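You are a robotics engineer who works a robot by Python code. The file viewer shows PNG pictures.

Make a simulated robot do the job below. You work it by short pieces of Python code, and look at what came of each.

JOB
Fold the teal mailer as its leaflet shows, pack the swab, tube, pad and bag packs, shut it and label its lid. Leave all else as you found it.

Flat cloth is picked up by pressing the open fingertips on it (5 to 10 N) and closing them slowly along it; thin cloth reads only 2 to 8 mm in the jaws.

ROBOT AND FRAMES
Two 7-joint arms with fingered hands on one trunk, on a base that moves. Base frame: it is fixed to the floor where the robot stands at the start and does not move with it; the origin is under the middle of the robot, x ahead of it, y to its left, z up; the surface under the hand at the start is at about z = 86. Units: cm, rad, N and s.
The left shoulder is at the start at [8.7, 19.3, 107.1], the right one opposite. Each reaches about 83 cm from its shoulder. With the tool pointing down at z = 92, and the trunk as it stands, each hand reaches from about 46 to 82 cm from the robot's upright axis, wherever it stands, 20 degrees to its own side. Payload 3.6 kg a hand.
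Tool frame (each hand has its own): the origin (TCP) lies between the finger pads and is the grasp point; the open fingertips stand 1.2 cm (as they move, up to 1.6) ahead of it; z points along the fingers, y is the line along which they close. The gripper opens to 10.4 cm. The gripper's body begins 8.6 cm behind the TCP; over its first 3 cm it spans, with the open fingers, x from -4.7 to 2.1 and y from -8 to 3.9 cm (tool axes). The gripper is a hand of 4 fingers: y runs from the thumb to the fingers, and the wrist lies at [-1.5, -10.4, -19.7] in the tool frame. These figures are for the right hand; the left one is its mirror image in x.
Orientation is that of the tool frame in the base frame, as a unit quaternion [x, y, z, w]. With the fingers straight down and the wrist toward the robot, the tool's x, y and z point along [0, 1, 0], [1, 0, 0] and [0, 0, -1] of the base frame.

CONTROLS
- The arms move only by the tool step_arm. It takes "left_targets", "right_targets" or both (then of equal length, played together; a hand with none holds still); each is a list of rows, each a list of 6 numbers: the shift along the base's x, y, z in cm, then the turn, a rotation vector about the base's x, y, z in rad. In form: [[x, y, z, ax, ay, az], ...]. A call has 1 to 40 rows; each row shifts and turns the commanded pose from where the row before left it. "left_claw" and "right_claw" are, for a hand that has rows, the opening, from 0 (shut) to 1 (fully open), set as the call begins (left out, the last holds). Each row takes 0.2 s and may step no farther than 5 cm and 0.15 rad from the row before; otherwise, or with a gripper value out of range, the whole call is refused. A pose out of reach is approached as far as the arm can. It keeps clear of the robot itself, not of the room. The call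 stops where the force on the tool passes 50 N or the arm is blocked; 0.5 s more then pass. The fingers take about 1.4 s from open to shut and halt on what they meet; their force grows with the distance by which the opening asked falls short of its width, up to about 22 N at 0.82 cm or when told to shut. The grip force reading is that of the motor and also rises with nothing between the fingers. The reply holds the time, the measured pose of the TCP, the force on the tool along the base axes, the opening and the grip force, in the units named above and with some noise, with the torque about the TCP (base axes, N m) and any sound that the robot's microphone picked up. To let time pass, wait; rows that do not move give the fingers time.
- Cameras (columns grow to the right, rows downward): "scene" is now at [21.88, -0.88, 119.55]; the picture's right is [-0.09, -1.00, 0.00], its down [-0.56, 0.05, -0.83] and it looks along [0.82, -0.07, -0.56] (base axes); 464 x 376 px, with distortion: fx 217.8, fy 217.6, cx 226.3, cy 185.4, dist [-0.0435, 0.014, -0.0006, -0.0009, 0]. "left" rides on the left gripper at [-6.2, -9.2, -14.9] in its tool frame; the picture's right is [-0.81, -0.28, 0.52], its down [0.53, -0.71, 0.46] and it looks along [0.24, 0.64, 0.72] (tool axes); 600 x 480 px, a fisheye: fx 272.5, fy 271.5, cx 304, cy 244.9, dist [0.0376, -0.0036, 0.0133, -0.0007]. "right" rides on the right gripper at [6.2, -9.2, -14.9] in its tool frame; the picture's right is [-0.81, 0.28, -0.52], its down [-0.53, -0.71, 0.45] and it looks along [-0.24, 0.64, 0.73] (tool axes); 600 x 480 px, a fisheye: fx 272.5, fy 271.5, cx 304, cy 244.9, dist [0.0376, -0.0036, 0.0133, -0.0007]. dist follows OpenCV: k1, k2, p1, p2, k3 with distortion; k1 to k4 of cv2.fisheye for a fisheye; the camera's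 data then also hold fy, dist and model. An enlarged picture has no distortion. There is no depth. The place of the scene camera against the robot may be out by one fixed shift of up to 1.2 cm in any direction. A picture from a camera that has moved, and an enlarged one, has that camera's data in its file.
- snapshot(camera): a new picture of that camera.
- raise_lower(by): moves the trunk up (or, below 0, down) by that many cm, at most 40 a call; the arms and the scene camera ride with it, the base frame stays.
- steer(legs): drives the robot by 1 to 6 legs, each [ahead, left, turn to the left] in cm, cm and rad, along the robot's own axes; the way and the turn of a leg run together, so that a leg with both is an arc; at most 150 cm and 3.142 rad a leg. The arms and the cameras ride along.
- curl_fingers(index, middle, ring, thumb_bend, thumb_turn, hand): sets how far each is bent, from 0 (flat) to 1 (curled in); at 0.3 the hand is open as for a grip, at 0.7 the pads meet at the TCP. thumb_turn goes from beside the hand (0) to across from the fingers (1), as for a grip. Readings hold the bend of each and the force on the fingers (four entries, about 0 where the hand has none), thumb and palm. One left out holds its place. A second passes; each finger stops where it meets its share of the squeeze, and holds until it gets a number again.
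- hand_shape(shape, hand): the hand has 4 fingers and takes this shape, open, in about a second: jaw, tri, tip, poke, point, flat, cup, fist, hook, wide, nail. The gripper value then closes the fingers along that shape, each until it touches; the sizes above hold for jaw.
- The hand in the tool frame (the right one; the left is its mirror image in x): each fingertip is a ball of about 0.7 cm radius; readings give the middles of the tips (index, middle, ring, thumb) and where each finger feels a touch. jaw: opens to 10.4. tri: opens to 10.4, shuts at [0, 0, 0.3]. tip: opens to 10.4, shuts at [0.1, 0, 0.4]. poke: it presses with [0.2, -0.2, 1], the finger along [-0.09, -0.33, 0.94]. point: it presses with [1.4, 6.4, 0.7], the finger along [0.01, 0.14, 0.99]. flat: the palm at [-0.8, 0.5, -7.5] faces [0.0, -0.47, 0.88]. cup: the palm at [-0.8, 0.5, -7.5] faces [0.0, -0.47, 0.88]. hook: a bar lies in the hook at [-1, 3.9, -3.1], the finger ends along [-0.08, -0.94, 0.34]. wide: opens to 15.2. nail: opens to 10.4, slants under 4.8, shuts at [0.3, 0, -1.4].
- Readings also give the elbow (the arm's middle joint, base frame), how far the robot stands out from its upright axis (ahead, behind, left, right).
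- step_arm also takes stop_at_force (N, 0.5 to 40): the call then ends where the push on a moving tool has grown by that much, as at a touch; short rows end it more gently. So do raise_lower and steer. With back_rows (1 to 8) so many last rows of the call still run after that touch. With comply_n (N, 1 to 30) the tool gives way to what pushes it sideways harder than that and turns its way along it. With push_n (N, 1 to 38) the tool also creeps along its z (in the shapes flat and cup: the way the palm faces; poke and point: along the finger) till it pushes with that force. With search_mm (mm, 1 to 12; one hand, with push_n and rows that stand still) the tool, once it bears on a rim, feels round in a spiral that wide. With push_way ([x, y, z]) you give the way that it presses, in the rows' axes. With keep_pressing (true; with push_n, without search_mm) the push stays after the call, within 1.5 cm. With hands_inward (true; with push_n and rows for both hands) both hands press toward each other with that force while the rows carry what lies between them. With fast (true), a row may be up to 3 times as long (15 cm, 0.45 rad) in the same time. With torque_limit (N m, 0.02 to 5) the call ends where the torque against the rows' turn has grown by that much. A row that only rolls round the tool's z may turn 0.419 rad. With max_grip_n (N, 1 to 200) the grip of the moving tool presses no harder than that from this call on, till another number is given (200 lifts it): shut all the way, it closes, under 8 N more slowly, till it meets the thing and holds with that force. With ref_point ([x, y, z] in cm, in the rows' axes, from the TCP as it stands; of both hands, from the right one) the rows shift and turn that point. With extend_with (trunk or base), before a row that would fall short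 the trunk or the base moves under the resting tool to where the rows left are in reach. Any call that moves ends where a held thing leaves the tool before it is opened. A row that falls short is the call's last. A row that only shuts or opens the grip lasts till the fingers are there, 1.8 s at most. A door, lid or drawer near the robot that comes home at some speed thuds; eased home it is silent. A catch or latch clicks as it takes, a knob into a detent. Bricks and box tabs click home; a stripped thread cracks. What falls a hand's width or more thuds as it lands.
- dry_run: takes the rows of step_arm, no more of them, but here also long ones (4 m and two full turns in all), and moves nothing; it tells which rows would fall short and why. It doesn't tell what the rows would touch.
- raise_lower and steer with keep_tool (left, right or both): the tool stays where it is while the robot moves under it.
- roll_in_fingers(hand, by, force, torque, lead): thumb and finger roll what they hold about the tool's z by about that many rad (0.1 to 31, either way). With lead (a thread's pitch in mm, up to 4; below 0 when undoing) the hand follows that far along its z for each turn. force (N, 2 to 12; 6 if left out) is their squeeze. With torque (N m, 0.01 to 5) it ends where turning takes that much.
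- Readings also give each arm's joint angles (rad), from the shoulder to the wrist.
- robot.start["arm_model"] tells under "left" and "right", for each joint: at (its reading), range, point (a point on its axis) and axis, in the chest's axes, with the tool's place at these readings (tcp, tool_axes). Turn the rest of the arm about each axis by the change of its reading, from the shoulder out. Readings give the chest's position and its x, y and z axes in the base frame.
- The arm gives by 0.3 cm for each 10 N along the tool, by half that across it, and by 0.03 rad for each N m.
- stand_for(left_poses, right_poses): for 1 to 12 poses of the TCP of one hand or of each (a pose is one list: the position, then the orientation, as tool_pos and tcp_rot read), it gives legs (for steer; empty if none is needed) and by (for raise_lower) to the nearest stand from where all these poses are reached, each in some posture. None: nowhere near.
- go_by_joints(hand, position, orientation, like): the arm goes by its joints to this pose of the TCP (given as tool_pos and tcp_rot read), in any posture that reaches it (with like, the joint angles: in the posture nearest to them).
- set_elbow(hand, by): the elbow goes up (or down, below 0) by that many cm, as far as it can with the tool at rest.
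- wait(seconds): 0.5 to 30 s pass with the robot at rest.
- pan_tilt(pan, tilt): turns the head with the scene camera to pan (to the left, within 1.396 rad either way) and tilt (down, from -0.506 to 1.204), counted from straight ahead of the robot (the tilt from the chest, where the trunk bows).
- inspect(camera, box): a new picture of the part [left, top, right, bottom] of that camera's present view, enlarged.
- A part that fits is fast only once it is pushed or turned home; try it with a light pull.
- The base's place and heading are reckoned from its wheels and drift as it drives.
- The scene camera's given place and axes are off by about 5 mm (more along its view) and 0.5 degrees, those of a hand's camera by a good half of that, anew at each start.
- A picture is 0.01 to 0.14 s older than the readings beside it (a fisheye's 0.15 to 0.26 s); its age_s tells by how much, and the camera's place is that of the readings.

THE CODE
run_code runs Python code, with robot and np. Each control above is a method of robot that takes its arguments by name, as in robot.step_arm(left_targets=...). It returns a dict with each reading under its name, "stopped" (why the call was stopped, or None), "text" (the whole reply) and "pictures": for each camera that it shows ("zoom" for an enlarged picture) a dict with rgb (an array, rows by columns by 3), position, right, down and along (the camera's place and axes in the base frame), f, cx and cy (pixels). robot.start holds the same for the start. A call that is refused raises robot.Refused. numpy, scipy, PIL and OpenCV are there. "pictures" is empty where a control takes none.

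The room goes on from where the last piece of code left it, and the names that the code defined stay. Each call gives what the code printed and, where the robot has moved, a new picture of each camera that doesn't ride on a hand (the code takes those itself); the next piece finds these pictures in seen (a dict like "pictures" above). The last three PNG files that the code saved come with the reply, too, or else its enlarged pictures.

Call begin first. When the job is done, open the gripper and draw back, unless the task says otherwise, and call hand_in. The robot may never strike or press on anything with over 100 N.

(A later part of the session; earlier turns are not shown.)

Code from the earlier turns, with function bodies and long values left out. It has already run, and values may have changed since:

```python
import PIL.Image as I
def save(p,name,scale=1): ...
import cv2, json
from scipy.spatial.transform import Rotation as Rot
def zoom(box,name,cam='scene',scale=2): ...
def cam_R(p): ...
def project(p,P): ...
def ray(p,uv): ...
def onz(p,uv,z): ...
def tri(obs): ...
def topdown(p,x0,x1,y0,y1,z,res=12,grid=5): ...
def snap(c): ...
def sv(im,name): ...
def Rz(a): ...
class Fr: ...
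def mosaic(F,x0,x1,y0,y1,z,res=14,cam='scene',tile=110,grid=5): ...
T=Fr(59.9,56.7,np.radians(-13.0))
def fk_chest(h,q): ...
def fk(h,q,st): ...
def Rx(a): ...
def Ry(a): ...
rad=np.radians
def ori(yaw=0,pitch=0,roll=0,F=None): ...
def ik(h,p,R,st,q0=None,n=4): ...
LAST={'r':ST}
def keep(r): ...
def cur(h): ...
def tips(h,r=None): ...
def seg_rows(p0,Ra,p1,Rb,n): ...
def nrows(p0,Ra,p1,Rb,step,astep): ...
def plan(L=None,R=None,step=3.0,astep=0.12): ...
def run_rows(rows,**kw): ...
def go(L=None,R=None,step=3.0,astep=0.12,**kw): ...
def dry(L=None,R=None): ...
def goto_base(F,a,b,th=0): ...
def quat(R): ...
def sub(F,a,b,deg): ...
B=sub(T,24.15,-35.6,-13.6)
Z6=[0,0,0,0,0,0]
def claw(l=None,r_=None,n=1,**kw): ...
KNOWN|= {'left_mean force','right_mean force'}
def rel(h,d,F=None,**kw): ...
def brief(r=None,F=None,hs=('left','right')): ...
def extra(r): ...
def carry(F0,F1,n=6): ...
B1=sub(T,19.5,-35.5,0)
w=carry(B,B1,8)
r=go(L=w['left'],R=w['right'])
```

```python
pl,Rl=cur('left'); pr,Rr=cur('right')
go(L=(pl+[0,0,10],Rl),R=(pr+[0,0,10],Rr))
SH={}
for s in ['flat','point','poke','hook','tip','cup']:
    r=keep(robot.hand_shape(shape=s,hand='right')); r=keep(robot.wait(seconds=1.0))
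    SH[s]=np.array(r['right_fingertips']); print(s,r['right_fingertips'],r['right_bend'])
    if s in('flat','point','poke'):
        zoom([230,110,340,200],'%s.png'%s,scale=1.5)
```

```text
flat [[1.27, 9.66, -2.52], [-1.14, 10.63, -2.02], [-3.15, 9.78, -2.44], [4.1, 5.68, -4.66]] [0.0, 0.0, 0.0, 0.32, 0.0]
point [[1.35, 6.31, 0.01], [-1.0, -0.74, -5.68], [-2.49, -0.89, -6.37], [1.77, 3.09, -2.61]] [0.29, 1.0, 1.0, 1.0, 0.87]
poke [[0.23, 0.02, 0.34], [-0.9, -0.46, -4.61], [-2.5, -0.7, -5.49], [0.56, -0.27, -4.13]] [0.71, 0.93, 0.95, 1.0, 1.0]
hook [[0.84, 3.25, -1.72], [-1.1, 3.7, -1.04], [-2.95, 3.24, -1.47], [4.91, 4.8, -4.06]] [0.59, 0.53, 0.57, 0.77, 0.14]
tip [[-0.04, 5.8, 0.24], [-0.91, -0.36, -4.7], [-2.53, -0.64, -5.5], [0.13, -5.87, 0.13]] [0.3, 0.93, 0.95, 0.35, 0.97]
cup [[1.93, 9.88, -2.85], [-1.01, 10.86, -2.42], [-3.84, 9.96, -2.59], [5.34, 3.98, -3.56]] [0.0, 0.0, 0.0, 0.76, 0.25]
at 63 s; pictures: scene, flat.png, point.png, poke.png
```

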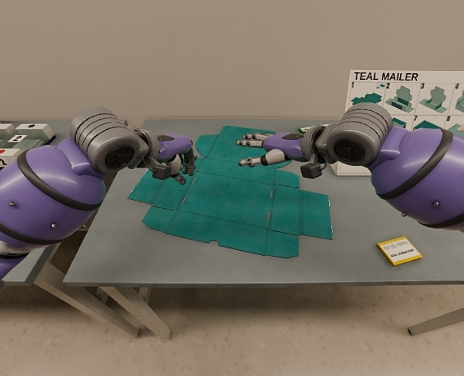

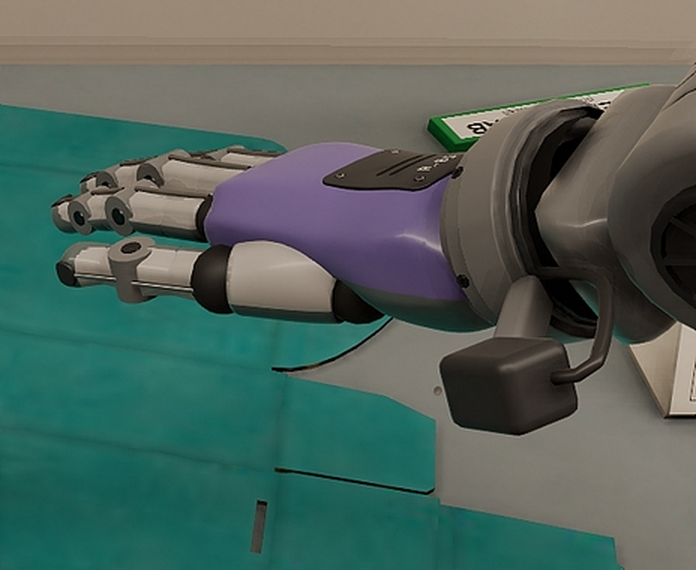

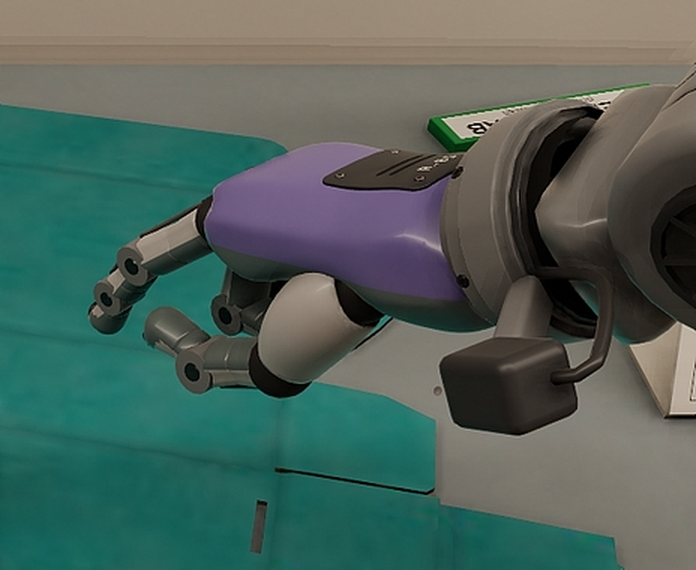

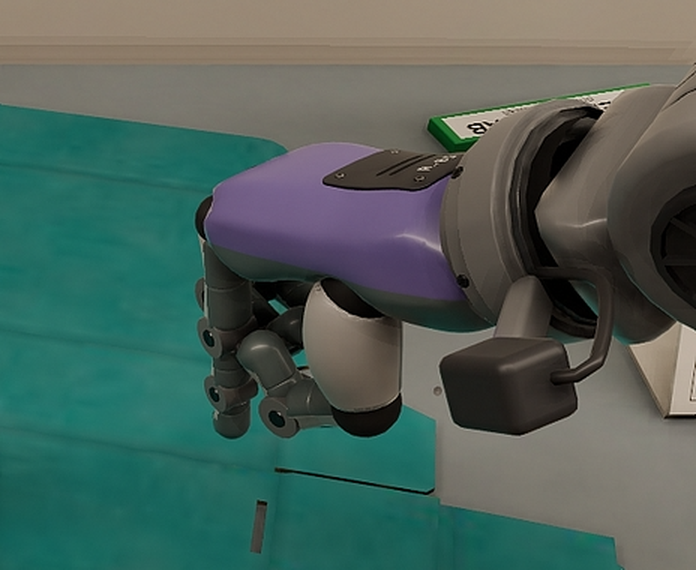

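```python
MIR=np.array([-1,1,1])
def loc(h,v): return np.array(v,float)*(MIR if h=='left' else 1)
def at(h,P,R,tool_pt):
    "TCP pose that puts right-hand tool point (mirrored for left) at P"
    return (np.array(P,float)-R@loc(h,tool_pt),R)
def shape(s,h):
    return keep(robot.hand_shape(shape=s,hand=h))
shape('flat','left'); shape('flat','right')
MID=SH['flat'][1]
r=go(L=at('left',B.w([0,9,90]),ori(-25,0,F=B),MID),R=at('right',B.w([0,-9,90]),ori(35,0,F=B),MID))
for h in ['left','right']:
    r=rel(h,[0,0,-4.5],step=0.5,stop_at_force=3)
    brief(hs=[h]); print(T.l(tips(h)))
r=keep(robot.step_arm(left_targets=[[0,0,-.25,0,0,0],Z6,Z6,Z6],right_targets=[[0,0,-.25,0,0,0],Z6,Z6,Z6])); brief(); extra(r)
```

```text
STOPPED: stopped in row 8 (left hand): the force on the tool changed by as much as was asked; the commanded pose now lies on the row's line, as far along as the tool got
  >> left_touch : [None, [1.16, 10.67, -1.55], None, None]
L tcp [ 17.33 -21.18  84.88] F [-0.62  0.47  1.1 ] w 9.61 ff [0.0, 1.6, 0.0, 0.0, 0.0, 0.1] q [ 0.97  0.73 -0.75  1.79  0.88 -1.07  0.04]
[[ 24.06 -28.11  87.44]
 [ 26.33 -26.94  86.9 ]
 [ 26.88 -24.65  87.31]
 [ 19.2  -27.71  89.54]]
STOPPED: stopped in row 8 (right hand): the force on the tool changed by as much as was asked; the commanded pose now lies on the row's line, as far along as the tool got
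  >> left_touch : [None, [1.15, 10.6, -1.37], None, None]
  >> right_touch : [None, [-1.12, 10.49, -1.09], None, None]
R tcp [ 11.54 -47.24  85.14] F [-0.07 -0.12  0.6 ] w 0.0 ff [0.1, 0.5, 0.0, 0.1, 0.1, 0.0] q [ 1.02  0.86 -1.04  2.11  0.5  -1.15  0.77]
[[ 19.86 -42.8   87.4 ]
 [ 21.72 -44.45  86.93]
 [ 21.86 -46.75  87.64]
 [ 15.35 -41.31  89.8 ]]
L tcp [ 17.31 -21.16  84.92] F [-0.08  0.34  2.81] w 9.61 ff [0.0, 2.7, 0.1, 0.0, 0.1, 0.0] q [ 0.96  0.73 -0.75  1.8   0.87 -1.05  0.04]
R tcp [ 11.51 -47.02  84.88] F [ 0.33 -0.04  0.16] w 0.0 ff [0.0, 0.5, 0.0, 0.0, 0.0, 0.0] q [ 1.02  0.85 -1.04  2.1   0.5  -1.15  0.77]
  >> left_touch : [None, [0.99, 10.61, -1.5], None, None]
  >> right_touch : [None, [-1.07, 10.66, -1.37], None, None]
at 71 s; pictures: scene
```

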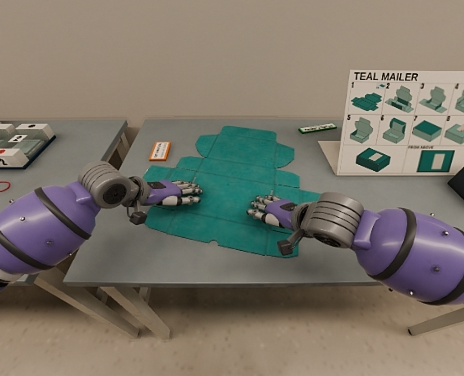

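```python
r=keep(robot.step_arm(left_targets=[[0,0,-.1,0,0,0],Z6,Z6,Z6],right_targets=[[0,0,-.35,0,0,0],Z6,Z6,Z6])); brief(); extra(r)
print(r['left_fingertips'],r['right_fingertips'])
Bm=sub(T,22.5,-35.6,-9)
w=carry(B,Bm,4); r=go(L=w['left'],R=w['right']); r=keep(robot.wait(seconds=.5)); brief()
```

```text
L tcp [ 17.32 -21.18  84.9 ] F [-0.59  0.69  3.81] w 9.61 ff [0.1, 3.8, 0.0, 0.1, 0.0, 0.0] q [ 0.96  0.73 -0.74  1.8   0.87 -1.05  0.04]
R tcp [ 11.51 -47.14  84.54] F [0.15 0.29 2.99] w 0.0 ff [0.0, 2.3, 0.0, 0.0, 0.1, 0.1] q [ 1.01  0.85 -1.04  2.1   0.49 -1.13  0.77]
  >> left_touch : [None, [1.02, 10.51, -1.35], None, None]
  >> right_touch : [None, [-1.01, 10.76, -1.32], None, None]
[[-1.24, 9.57, -2.56], [1.05, 10.58, -2.01], [3.22, 9.63, -2.44], [-3.96, 5.52, -4.66]] [[1.11, 9.38, -2.19], [-0.95, 10.67, -1.98], [-3.3, 9.81, -2.4], [4.12, 5.74, -4.64]]
  >> left_touch : [None, [1.09, 10.61, -1.46], None, None]
  >> right_touch : [None, [-1.12, 10.99, -1.76], None, None]
L tcp [ 14.68 -21.81  84.72] F [1.37 0.2  4.19] w 9.61 ff [0.1, 4.5, 0.1, 0.1, 0.1, 0.0] q [ 0.87  0.76 -0.73  1.94  0.74 -1.09  0.21]
R tcp [ 10.95 -48.07  84.5 ] F [ 0.49 -0.07  2.17] w 9.6 ff [0.0, 2.7, 0.0, 0.0, 0.0, 0.0] q [ 1.01  0.91 -1.04  2.1   0.55 -1.06  0.69]
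at 74 s; pictures: scene
```

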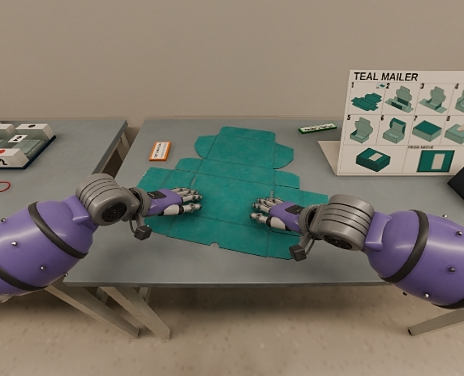

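```python
m,_=mosaic(Bm,-20,42,-32,32,86.25,res=14,tile=250); sv(m,'a.png')
```

```text
at 74 s; pictures: a.png
```

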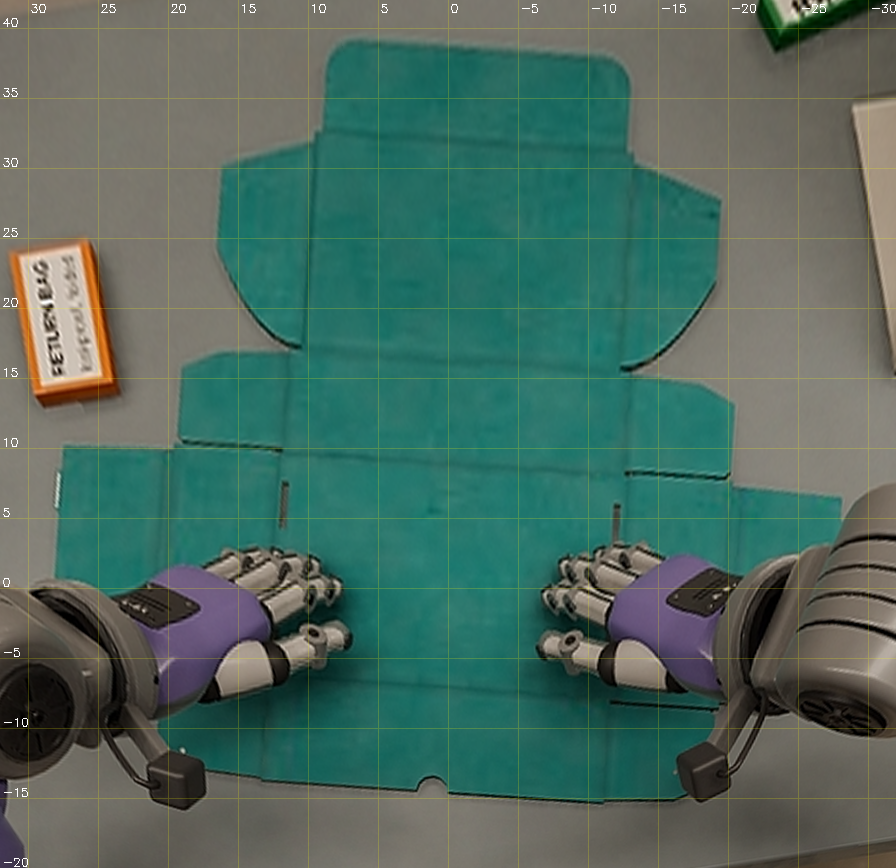

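```python
r=keep(robot.step_arm(left_targets=[[0,0,-.2,0,0,0],Z6,Z6,Z6],right_targets=[[0,0,-.35,0,0,0],Z6,Z6,Z6])); brief()
Bc=sub(Bm,0.9,0,-3.7)
w=carry(Bc,B1,8); r=go(L=w['left'],R=w['right']); r=keep(robot.wait(seconds=.5)); brief()
m,_=mosaic(B1,-20,42,-32,32,86.25,res=14,tile=250); sv(m,'a.png')
```

```text
L tcp [ 14.51 -21.63  84.46] F [-1.08  1.37  5.79] w 9.61 ff [0.0, 6.1, 0.0, 0.0, 0.1, 0.0] q [ 0.87  0.76 -0.73  1.93  0.73 -1.07  0.21]
R tcp [ 11.01 -48.03  84.51] F [ 1.35 -0.06  4.57] w 9.6 ff [0.1, 5.2, 0.1, 0.1, 0.0, 0.0] q [ 1.    0.91 -1.04  2.1   0.54 -1.05  0.68]
  >> left_touch : [None, [1.04, 10.62, -1.52], None, None]
  >> right_touch : [None, [-0.97, 10.53, -1.51], None, None]
L tcp [  7.92 -23.93  84.69] F [2.39 0.52 5.3 ] w 9.61 ff [0.0, 5.5, 0.1, 0.0, 0.0, 0.0] q [ 0.68  0.73 -0.72  2.22  0.38 -1.27  0.6 ]
R tcp [ 10.21 -50.26  84.51] F [1.95 0.61 7.33] w 9.6 ff [0.0, 6.8, 0.1, 0.0, 0.0, 0.0] q [ 1.04  1.03 -1.07  2.07  0.78 -0.85  0.38]
at 78 s; pictures: scene, a.png
```

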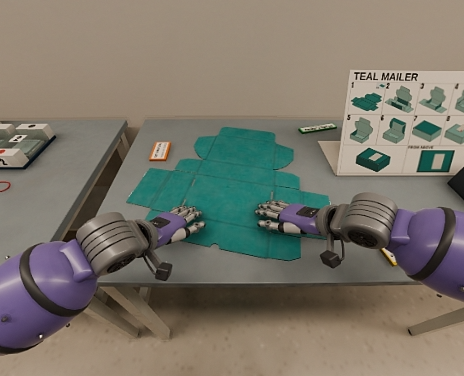

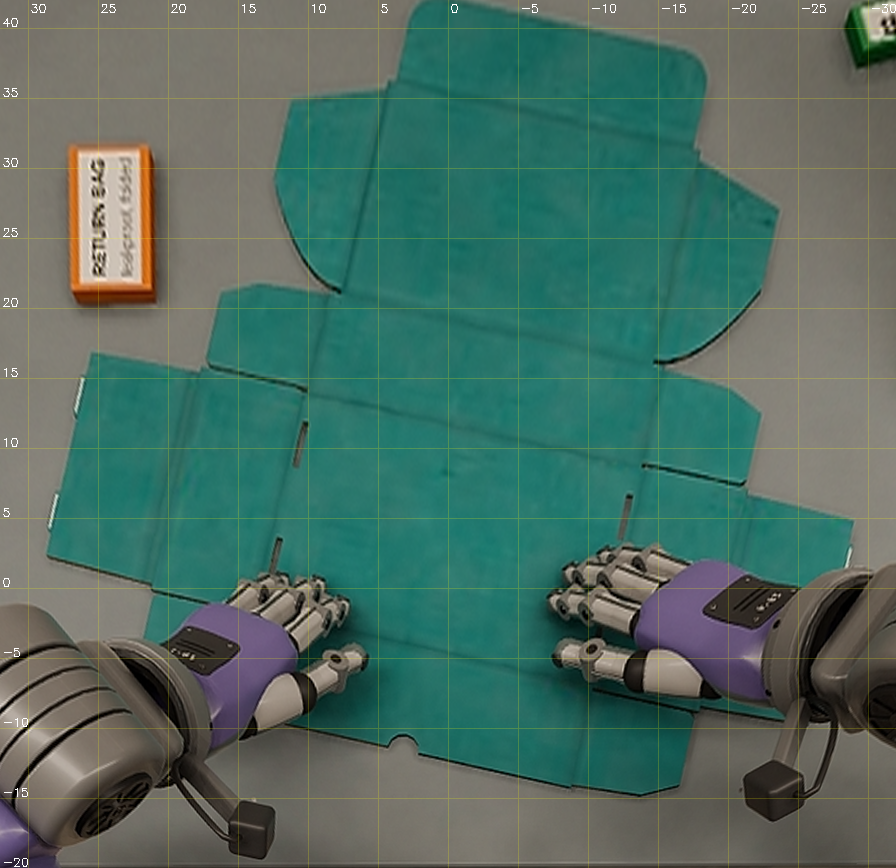

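```python
pl,Rl=cur('left'); pr,Rr=cur('right')
go(L=[(pl+[0,0,6],Rl),(T.w([4,-12,104]),ori(-30,0,F=T))],R=[(pr+[0,0,6],Rr),(T.w([4,-60,104]),ori(30,0,F=T))])
B=sub(T,23.1,-35.6,-12.3)
r=goto_base(B,-54,0)
ZB=86.25
def H(axis,pt,deg):
    M=np.eye(4); R=Rot.from_rotvec(np.array(axis,float)*rad(deg)).as_matrix(); M[:3,:3]=R; M[:3,3]=np.array(pt)-R@np.array(pt,float); return M
ANG=dict(f=0,k=0,lid=0,tuck=0,flL=0,flR=0,feL=0,feR=0,keL=0,keR=0,oL=0,oR=0,sL=0,sR=0,iL=0,iR=0)
def panels(A):
    A={**ANG,**A}; P={}
    def add(n,M,pts): P[n]=(M,(M@np.c_[np.array(pts,float),np.zeros(len(pts)),np.ones(len(pts))].T).T[:,:3])
    add('base',np.eye(4),[(-8,-12.5),(-8,12.5),(8,12.5),(8,-12.5)])
    Mf=H([0,1,0],[-8,0,0],A['f']); add('f',Mf,[(-8,-12.25),(-15.4,-12.25),(-15.4,-1.1),(-14.3,0),(-15.4,1.1),(-15.4,12.25),(-8,12.25)])
    Mk=H([0,-1,0],[8,0,0],A['k']); add('k',Mk,[(8,-12.25),(15.4,-12.25),(15.4,12.25),(8,12.25)])
    Ml=Mk@H([0,-1,0],[15.4,0,0],A['lid']); add('lid',Ml,[(15.4,-11.4),(31,-11.4),(31,11.4),(15.4,11.4)])
    add('tuck',Ml@H([0,-1,0],[31,0,0],A['tuck']),[(31,-10.9),(36.3,-10.9),(37.6,-9.3),(37.6,9.3),(36.3,10.9),(31,10.9)])
    for s,n in((1,'L'),(-1,'R')):
        add('fl'+n,Ml@H([s,0,0],[0,s*11.4,0],A['fl'+n]),[(15.6,s*11.4),(16.6,s*14),(19,s*16.2),(22,s*17.9),(28,s*17.9),(30.2,s*11.4)])
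        for d,M,k in((-1,Mf,'fe'),(1,Mk,'ke')):
            add(k+n,M@H([s,0,0],[0,s*12.25,0],A[k+n]),[(d*8.3,s*12.25),(d*8.3,s*19.85),(d*13.6,s*19.85),(d*14.85,s*17.3),(d*15.15,s*12.25)])
        Mo=H([s,0,0],[0,s*12.5,0],A['o'+n]); add('o'+n,Mo,[(-8.1,s*12.5),(-8.1,s*20),(8.1,s*20),(8.1,s*12.5)])
        Ms=Mo@H([s,0,0],[0,s*20,0],A['s'+n]); add('s'+n,Ms,[(-7.7,s*20),(-7.7,s*20.7),(7.7,s*20.7),(7.7,s*20)])
        add('i'+n,Ms@H([s,0,0],[0,s*20.7,0],A['i'+n]),[(-7.7,s*20.7),(-7.45,s*27.9),(7.45,s*27.9),(7.7,s*20.7)])
        for d in(1,-1): add('slot%s%d'%(n,d),np.eye(4),[(d*2.6,s*11.65),(d*2.6,s*12.1),(d*5.9,s*12.1),(d*5.9,s*11.65)])
    return P
def overlay(p,A,F=None,scale=2,only=None,col=(255,255,0)):
    F=F or B
    im=np.array(I.fromarray(p['rgb']).resize((int(p['rgb'].shape[1]*scale),int(p['rgb'].shape[0]*scale)),I.LANCZOS))
    for n,(M,pts) in panels(A).items():
        if only and n not in only: continue
        q=np.concatenate([np.linspace(pts[i],pts[(i+1)%len(pts)],6) for i in range(len(pts))])
        uv=(project(p,F.w(q+[0,0,ZB]))+0.5)*scale-0.5
        cv2.polylines(im,[np.round(uv*16).astype(np.int32)],True,col,1,cv2.LINE_AA,4)
    return im
def zbox(P,cam='scene',margin=8):
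    s=snap(cam); uv=project(s,P); u0,v0=uv.min(0)-margin; u1,v1=uv.max(0)+margin; Hh,Ww=s['rgb'].shape[:2]
    return robot.inspect(camera=cam,box=[int(max(0,u0)),int(max(0,v0)),int(min(Ww,u1)),int(min(Hh,v1))])['pictures']['zoom']
def zb(a0,a1,b0,b1,z0=0,z1=8,cam='scene',F=None):
    F=F or B
    return zbox(F.w([[a,b,ZB+z] for a in(a0,a1) for b in(b0,b1) for z in(z0,z1)]),cam)
p=zb(-16,38,-29,29,0,0); sv(overlay(p,{}),'a.png')
```

```text
base at [-54.01  -0.15] -0.13932610380854785 None
at 83 s; pictures: scene, a.png
```

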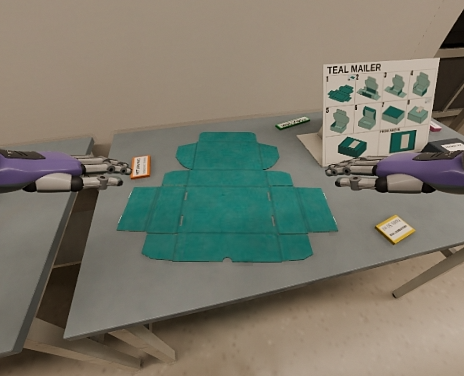

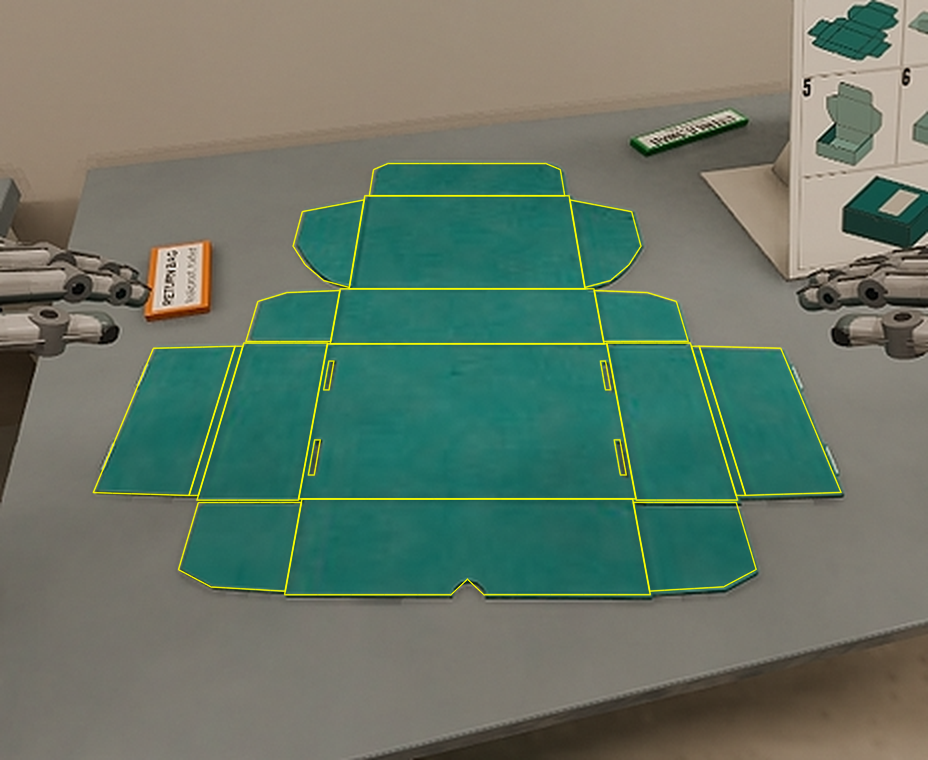

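```python
B=sub(B,-0.12,-0.08,-0.1)
shape('nail','left'); r=claw(0.35); r=keep(robot.wait(seconds=1)); print(r['left_fingertips'],r['left_bend'])
r=keep(robot.curl_fingers(hand='left',index=1.0)); r=keep(robot.wait(seconds=1)); print(r['left_fingertips'],r['left_bend'])
TH=np.array(r['left_fingertips'][3])*MIR
Lp=at('left',B.w([-17.2,7,89.5]),ori(-10,0,F=B),TH); Rp=at('right',B.w([-2,-6,90]),ori(50,-5,F=B),MID)
print(dry(L=Lp,R=Rp))
```

```text
[[-0.12, 2.58, -1.4], [0.91, -0.42, -4.73], [2.47, -0.71, -5.46], [-0.1, -2.64, -1.6]] [0.66, 0.93, 0.95, 0.46, 1.0]
[[-0.54, -1.02, -5.03], [0.91, -0.42, -4.73], [2.47, -0.71, -5.46], [-0.1, -2.64, -1.6]] [0.95, 0.93, 0.95, 0.46, 1.0]
every row is in reach
left fingertips at the last pose, as now bent (base frame): [[62.8, 29.3, 92.9], [64.1, 30.1, 92.6], [64.8, 31.6, 93.4], [61.7, 30.6, 89.4]]
right fingertips at the last pose, as now bent (base frame): [[68.0, 13.9, 90.5], [69.8, 12.2, 90.0], [70.1, 9.9, 90.5], [63.4, 15.0, 93.2]]
at 89 s; pictures: scene
```

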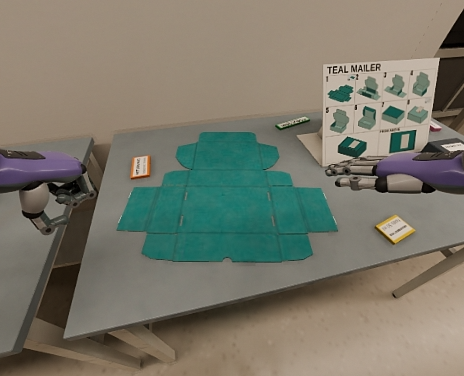

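```python
Rp=at('right',B.w([2,-5,89]),ori(80,-15,F=B),MID)
print(dry(L=Lp,R=Rp))
up=lambda P,d:(P[0]+np.array([0,0,d]),P[1])
go(L=[up(Lp,8),Lp],R=[up(Rp,8),Rp])
def touch_down(h,maxd=4,f=2.5,step=0.4):
    p,R=cur(h); rows=plan(**{h[0].upper():[(p-[0,0,maxd],R)]},step=step)
    r=keep(robot.step_arm(**{h+'_targets':[[float(x) for x in w] for w in rows[h]]},stop_at_force=f))
    if not r['stopped']: print('no touch')
    return r
def nudge(h,d,F=None,n=1,hold=3,w=(0,0,0),**kw):
    d=np.array(d,float); d=d if F is None else F.R@d
    w=np.array(w,float); w=w if F is None else F.R@w
    r=keep(robot.step_arm(**{h+'_targets':[[float(x) for x in np.r_[d/n,w/n]]]*n+[Z6]*hold},**kw))
    if r['stopped']: print('STOPPED',r['stopped'])
    return r
touch_down('right'); nudge('right',[0,0,-0.5]); brief(F=B); print(B.l(tips('right')))
def marks(p,im,scale=2):
    for h in ['left','right']:
        for t in tips(h):
            uv=(project(p,t)+.5)*scale-.5; d=np.linalg.norm(t-p['position']); rr=0.7/d*p['f']*scale
            if np.all(np.abs(uv)<5000): cv2.circle(im,(int(round(uv[0])),int(round(uv[1]))),int(rr),(255,0,0),1,cv2.LINE_AA)
    return im
p=zb(-20,6,-12,12,0,6); sv(marks(p,overlay(p,{})),'a.png')
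p=zb(-20,-10,0,12,0,5,cam='left'); sv(marks(p,overlay(p,{},scale=1.5),1.5),'b.png')
p=zb(-3,6,-10,0,0,3,cam='right'); sv(marks(p,overlay(p,{},scale=1.5),1.5),'c.png')
```

```text
every row is in reach
left fingertips at the last pose, as now bent (base frame): [[62.8, 29.3, 92.9], [64.1, 30.1, 92.6], [64.8, 31.6, 93.4], [61.7, 30.6, 89.4]]
right fingertips at the last pose, as now bent (base frame): [[71.5, 12.0, 89.7], [73.9, 11.3, 89.0], [75.3, 9.5, 89.7], [67.3, 11.1, 92.9]]
  >> left hand out of reach, approached as far as the arm can : row 3 (row 3: joint 4 at its end (1 is at the shoulder); short by 1.2 cm and 0.017 rad)
no touch
L tcp [-15.52  18.14 101.16] F [-0.08  0.07  0.37] w 3.32 ff [0.0, 0.1, 0.0, 0.0, 0.0, 0.1] q [ 0.92  1.06 -0.4   2.51  1.04 -1.52  0.64]
R tcp [-10.55 -21.3   96.99] F [-0.03 -0.06 -0.15] w 9.6 ff [0.0, 0.0, 0.0, 0.0, 0.1, 0.0] q [ 1.24  1.18 -0.84  2.12  1.36 -1.19 -0.03]
[[ -5.04 -13.12  98.25]
 [ -2.66 -13.93  97.67]
 [ -1.48 -15.93  98.32]
 [ -9.59 -13.86 100.88]]
at 94 s; pictures: scene, a.png, b.png, c.png
```

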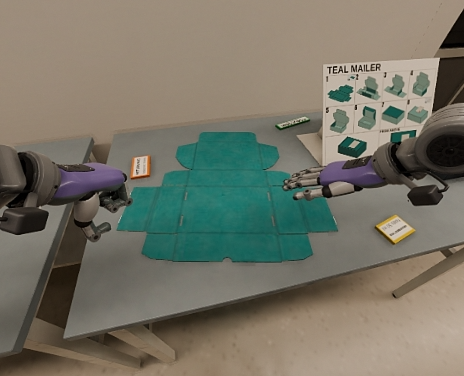

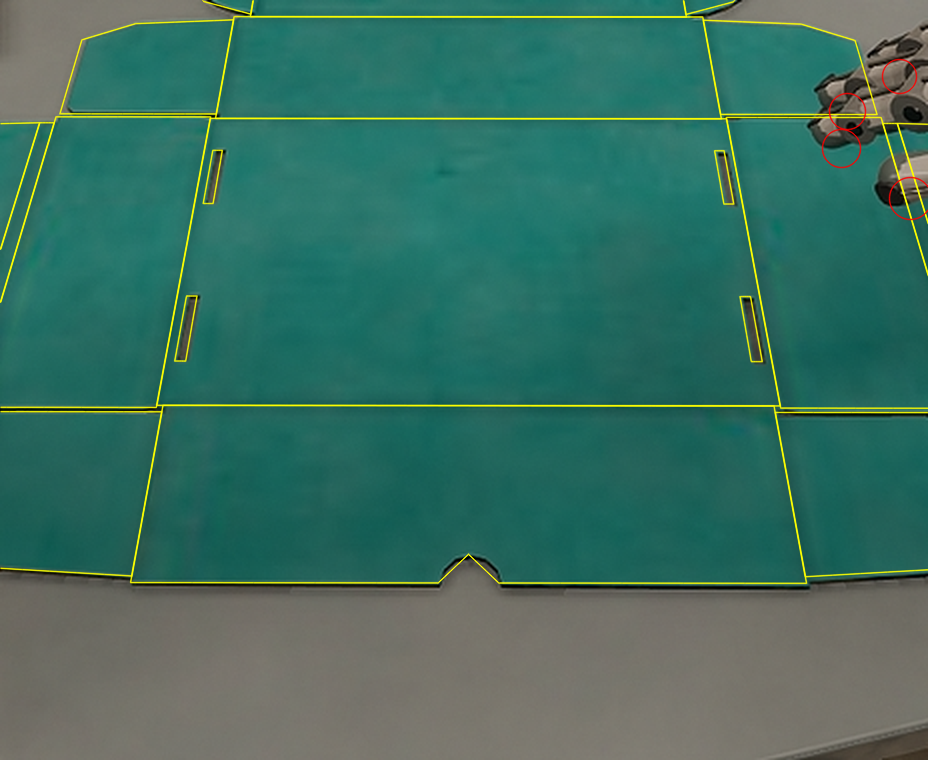

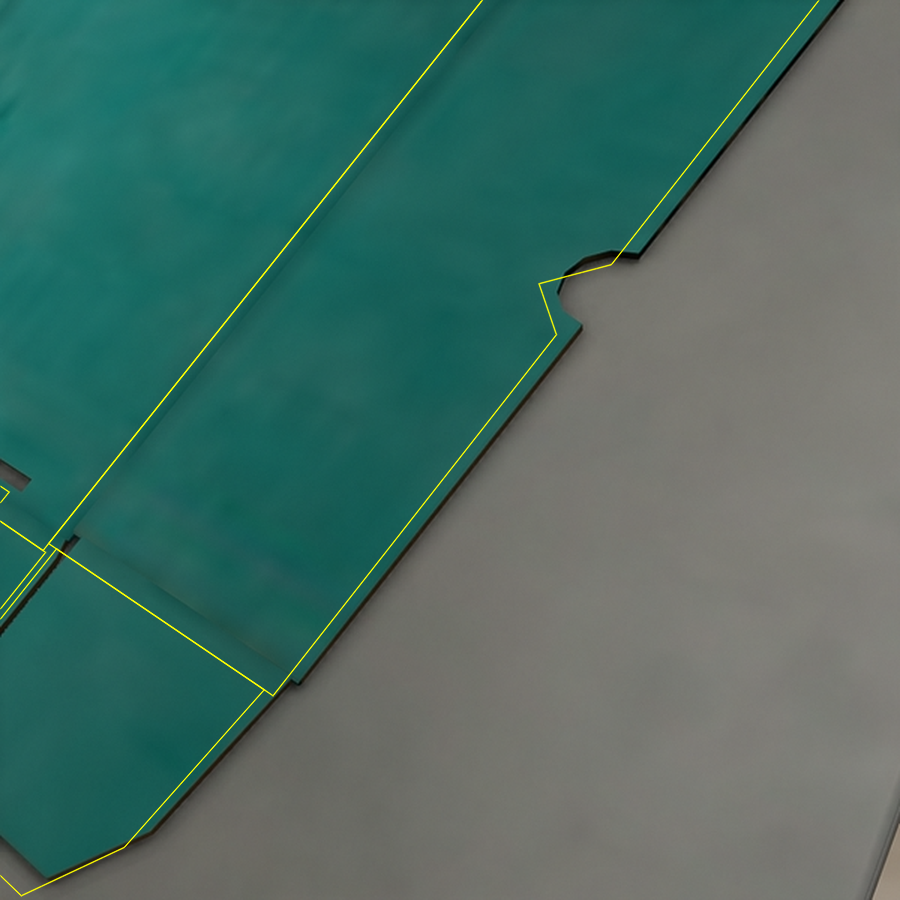

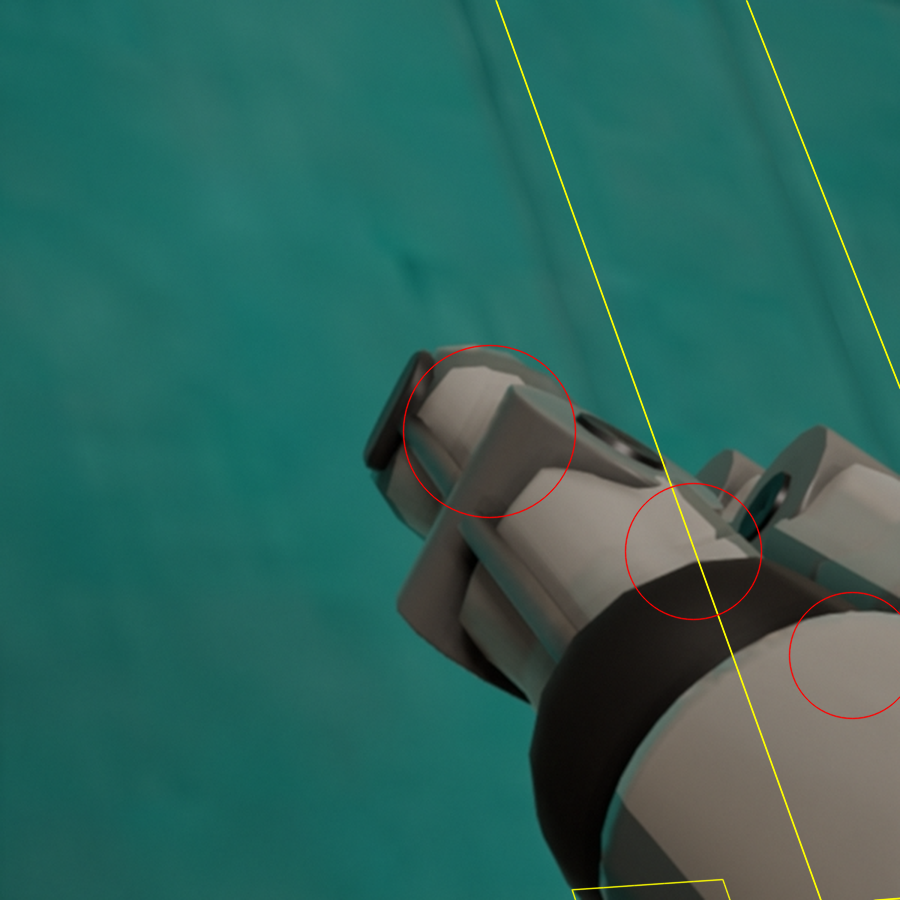

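```python
class Short(Exception): pass
def check(r):
    for k in r:
        if 'out of reach' in k or 'short' in k or 'blocked' in k:
            print('  >>',k,':',r[k]); raise Short(k)
def run_rows(rows,ok_stop=False,**kw):
    n=len(next(iter(rows.values())))
    for i in range(0,n,40):
        r=keep(robot.step_arm(**{h+'_targets':[[float(x) for x in row] for row in rows[h][i:i+40]] for h in rows},**kw))
        if r['stopped']:
            print('STOPPED:',r['stopped'][:150]); extra(r)
            if 'stop_at_force' in kw or 'torque_limit' in kw or ok_stop: return r
            raise Short(r['stopped'])
        check(r)
    extra(r)
    return r
goto_base(B,-57,0)
go(L=(B.w([-10,20,100]),ori(-30,0,F=B)),R=(B.w([-10,-20,100]),ori(30,0,F=B)))
keep(robot.wait(seconds=0.5))
for c,n in (('left','a'),('right','b'),('scene','c')):
    m,raw=mosaic(B,-17,17,-22,22,86.25,res=22,cam=c,tile=250,grid=2.5); sv(m,n+'.png'); globals()['raw_'+c]=raw
```

```text
base at [-56.57   0.  ] 0.01796967570453468 None
at 97 s; pictures: scene, a.png, b.png, c.png
```

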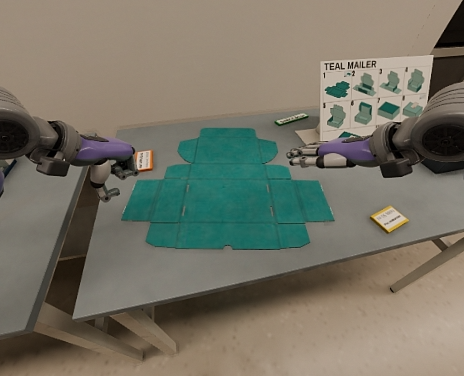

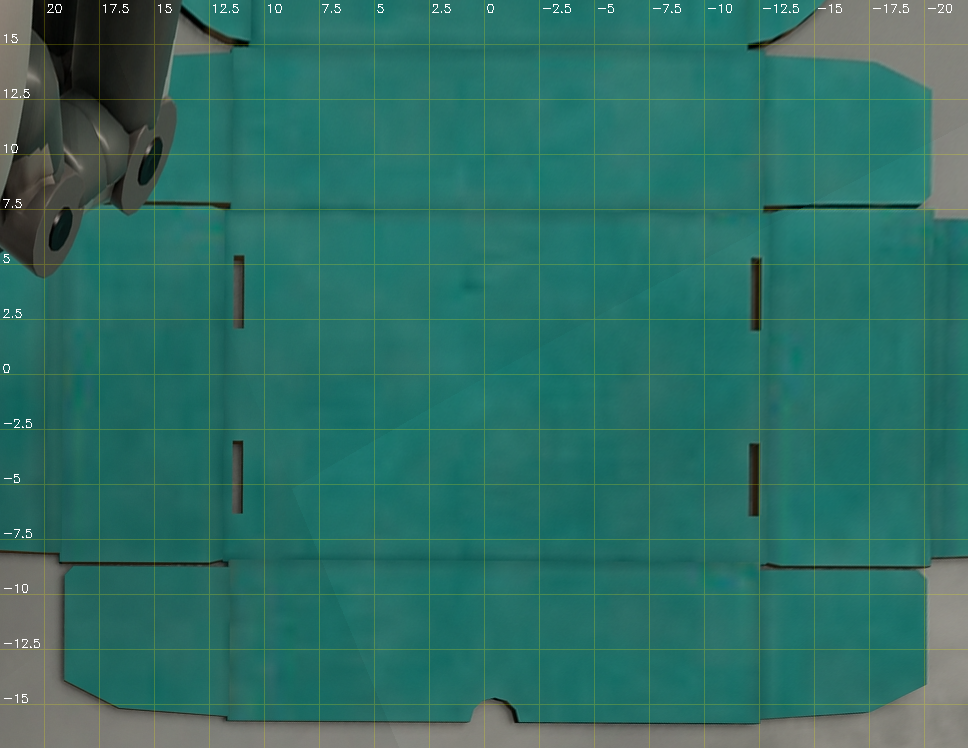

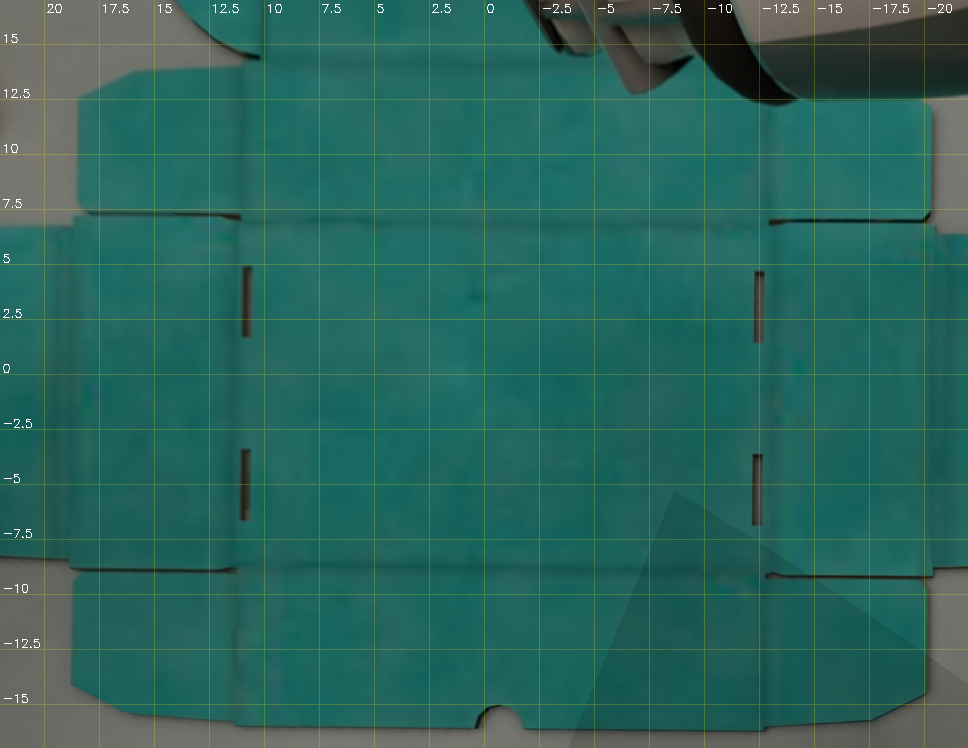

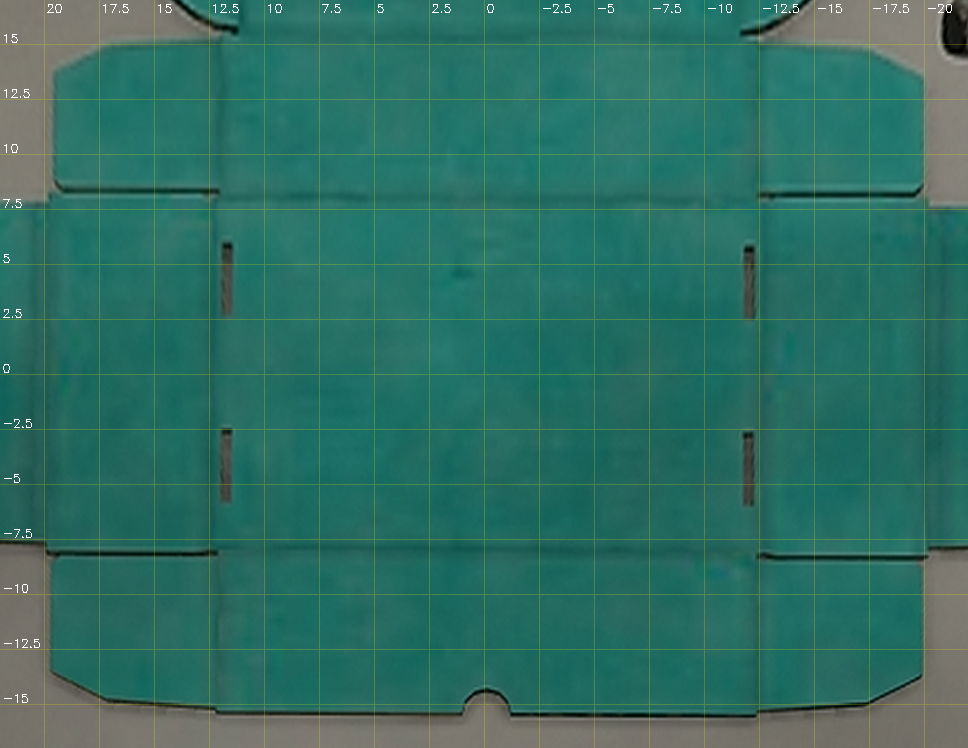

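```python
SOFF=np.array([-0.2,-0.5,-0.5])
def fixp(p,cam):
    if cam=='scene':
        p=dict(p); p['position']=np.array(p['position'])+Rz(LAST['r']['robot x, y, heading'][2])@SOFF
    return p
def snap(c): return fixp(robot.snapshot(camera=c)['pictures'][c],c)
def insp(cam,box): return fixp(robot.inspect(camera=cam,box=[int(x) for x in box])['pictures']['zoom'],cam)
def zoom(box,name,cam='scene',scale=2):
    p=insp(cam,box); save(p,name,scale); return p
def zbox(P,cam='scene',margin=8):
    s=snap(cam); uv=project(s,P); u0,v0=uv.min(0)-margin; u1,v1=uv.max(0)+margin; Hh,Ww=s['rgb'].shape[:2]
    return insp(cam,[max(0,u0),max(0,v0),min(Ww,u1),min(Hh,v1)])
import inspect as _i
_panels=panels
SC=0.988
def panels(A):
    return {n:(M,pts*SC) for n,(M,pts) in _panels(A).items()}
def mosaic(F,x0,x1,y0,y1,z,res=14,cam='scene',tile=110,grid=5):
    base=snap(cam); Hh,Wd=base['rgb'].shape[:2]
    xs=x1-np.arange(int((x1-x0)*res))/res; ys=y1-np.arange(int((y1-y0)*res))/res
    X,Y=np.meshgrid(xs,ys,indexing='ij'); P=F.w(np.stack([X,Y,np.full_like(X,z)],-1))
    uv=project(base,P); ok=(uv[...,0]>=0)&(uv[...,0]<Wd)&(uv[...,1]>=0)&(uv[...,1]<Hh)
    out=np.zeros(X.shape+(3,),np.uint8)
    u0,v0=uv[ok].min(0); u1,v1=uv[ok].max(0)
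    nu=int(np.ceil((u1-u0)/tile)); nv=int(np.ceil((v1-v0)/(tile*0.8)))
    for i in range(nu):
        for j in range(nv):
            a0,a1=u0+(u1-u0)*i/nu,u0+(u1-u0)*(i+1)/nu; b0,b1=v0+(v1-v0)*j/nv,v0+(v1-v0)*(j+1)/nv
            m=ok&(uv[...,0]>=a0)&(uv[...,0]<=a1)&(uv[...,1]>=b0)&(uv[...,1]<=b1)
            if not m.any(): continue
            z_=insp(cam,[max(0,a0-6),max(0,b0-6),min(Wd,a1+6),min(Hh,b1+6)])
            q=project(z_,P).astype(np.float32); im=cv2.remap(z_['rgb'],q[...,0],q[...,1],cv2.INTER_CUBIC)
            out[m]=im[m]
    raw=out.copy()
    if grid:
        ov=out.copy()
        for x in np.arange(np.ceil(x0/grid)*grid,x1,grid):
            r_=int(round((x1-x)*res)); cv2.line(ov,(0,r_),(out.shape[1],r_),(255,255,0),1)
        for y in np.arange(np.ceil(y0/grid)*grid,y1,grid):
            c=int(round((y1-y)*res)); cv2.line(ov,(c,0),(c,out.shape[0]),(255,255,0),1)
        out=cv2.addWeighted(out,0.8,ov,0.2,0)
        for x in np.arange(np.ceil(x0/grid)*grid,x1,grid): cv2.putText(out,'%g'%x,(2,int(round((x1-x)*res))-2),0,0.4,(255,255,255),1)
        for y in np.arange(np.ceil(y0/grid)*grid,y1,grid): cv2.putText(out,'%g'%y,(int(round((y1-y)*res))+2,12),0,0.4,(255,255,255),1)
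    return out,raw
B=sub(B,-0.65,-0.65,-0.3)
Lp=at('left',B.w([-17.2,7,89.0]),ori(-10,0,F=B),TH); Rp=at('right',B.w([2,-5,89]),ori(80,-15,F=B),MID)
print(dry(L=[up(Lp,3),Lp],R=[up(Rp,3),Rp]))
go(L=[up(Lp,3),Lp],R=[up(Rp,3),Rp])
touch_down('right'); nudge('right',[0,0,-0.5]); brief(F=B); print(B.l(tips('right')))
p=zb(-20,6,-12,12,0,6); sv(marks(p,overlay(p,{})),'a.png')
p=zb(-20,-10,0,12,0,5,cam='left'); sv(marks(p,overlay(p,{},scale=1.5),1.5),'b.png')
```

```text
every row is in reach
left fingertips at the last pose, as now bent (base frame): [[62.3, 28.9, 93.1], [63.3, 29.9, 92.0], [63.9, 31.4, 92.8], [60.9, 30.4, 88.8]]
right fingertips at the last pose, as now bent (base frame): [[70.7, 11.9, 89.5], [73.1, 11.2, 88.8], [74.5, 9.4, 89.4], [66.5, 11.0, 92.7]]
L tcp [-14.77   6.92  87.4 ] F [ 0.18 -0.01  0.13] w 3.29 ff [0.0, 0.0, 0.1, 0.1, 0.0, 0.0] q [ 0.84  0.56 -0.89  2.25  0.23 -1.59  0.87]
R tcp [ -1.02 -15.13  87.34] F [-0.03 -0.59  2.66] w 9.6 ff [0.0, 2.7, 0.1, 0.0, 0.1, 0.0] q [ 1.42  0.58 -1.02  1.28  1.37 -1.37 -0.86]
[[-0.5  -5.2  87.29]
 [ 2.03 -4.55 86.89]
 [ 4.   -5.76 87.25]
 [-3.9  -7.8  90.42]]
at 102 s; pictures: scene, a.png, b.png
```

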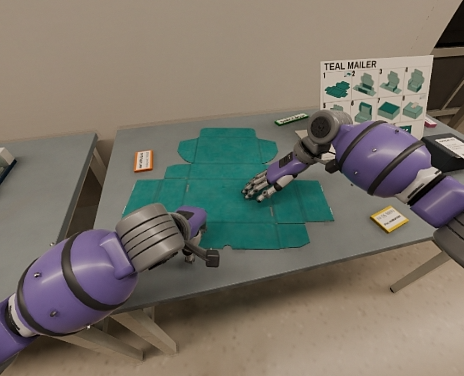

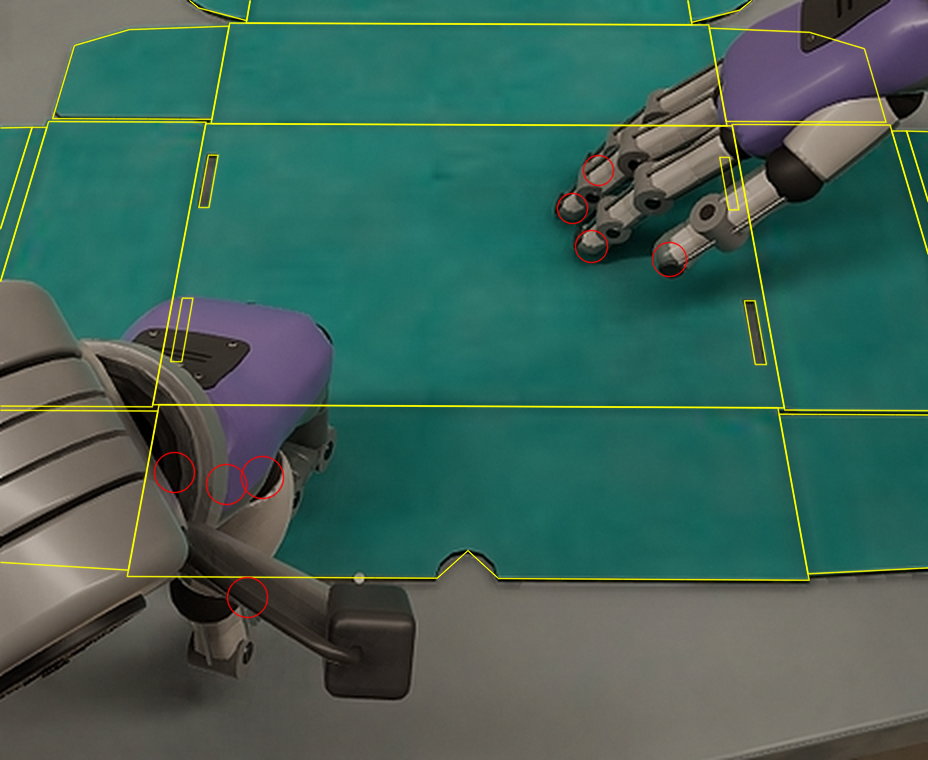

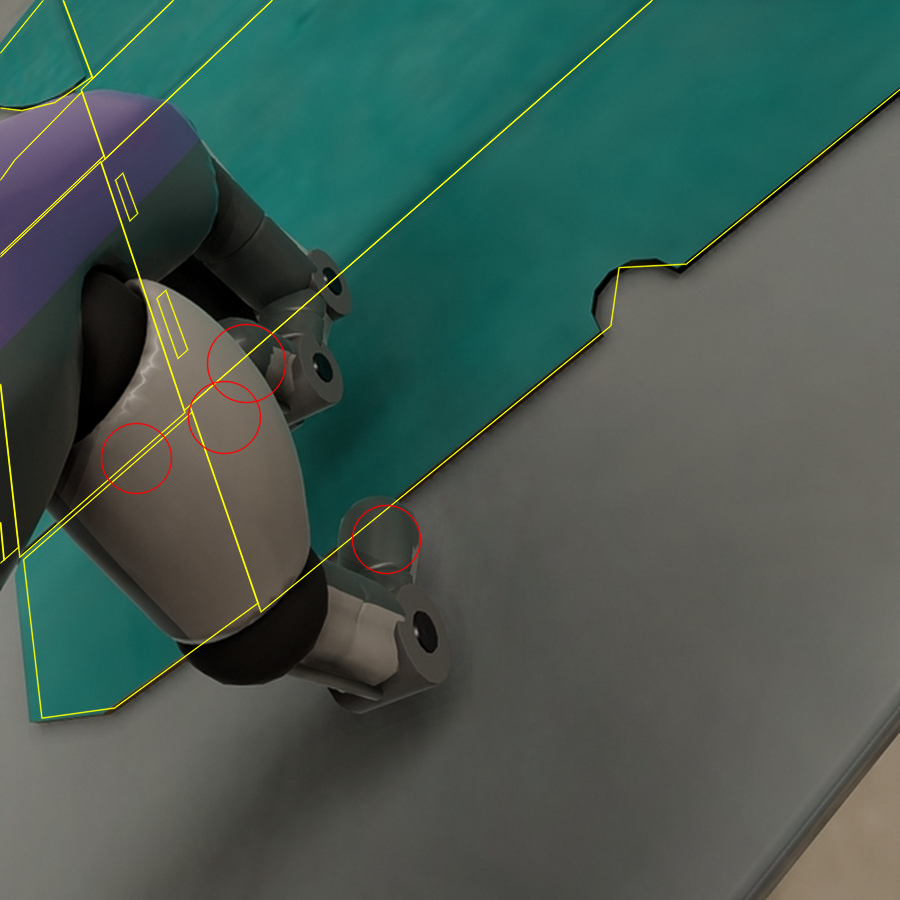

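```python
r=touch_down('left',3,2.0,0.3); brief(F=B); extra(r); print(B.l(tips('left')))
r=nudge('left',[0,0,-0.12]); brief(F=B); extra(r); print(B.l(tips('left')),r['left_fingertips'][3])
p=zb(-21,-13,4,10,0,3,cam='right'); sv(marks(p,overlay(p,{},scale=1.5),1.5),'b.png')
```

```text
L tcp [-14.83   6.93  85.37] F [ 0.98 -0.19 -0.3 ] w 3.27 ff [0.0, 0.0, 0.0, 0.1, 0.7, 0.1] q [ 0.81  0.56 -0.9   2.21  0.19 -1.52  0.87]
R tcp [ -0.9  -15.24  87.66] F [-0.07  1.07  1.5 ] w 9.6 ff [0.0, 2.1, 0.1, 0.0, 0.1, 0.1] q [ 1.42  0.59 -1.01  1.29  1.38 -1.36 -0.87]
  >> left_touch : [None, None, None, [-0.14, -2.61, -0.62]]
  >> right_touch : [None, [-1.09, 10.61, -1.17], None, None]
[[-15.49   6.57  91.16]
 [-15.11   7.9   90.1 ]
 [-15.12   9.49  90.83]
 [-17.46   7.29  86.96]]
L tcp [-14.76   6.85  85.22] F [-0.81  0.31  3.84] w 3.25 ff [0.0, 0.0, 0.1, 0.0, 3.7, 0.0] q [ 0.81  0.56 -0.9   2.21  0.19 -1.52  0.87]
R tcp [ -1.04 -15.19  87.61] F [-0.27 -0.21  1.72] w 9.6 ff [0.0, 1.4, 0.0, 0.0, 0.0, 0.0] q [ 1.42  0.59 -1.01  1.29  1.38 -1.36 -0.86]
  >> left_touch : [None, None, None, [-0.05, -2.62, -0.67]]
  >> right_touch : [None, [-1.11, 10.68, -1.37], None, None]
[[-15.42   6.49  91.01]
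 [-15.04   7.82  89.95]
 [-15.05   9.41  90.68]
 [-17.39   7.21  86.81]] [-0.1, -2.64, -1.6]
at 106 s; pictures: scene, b.png
```

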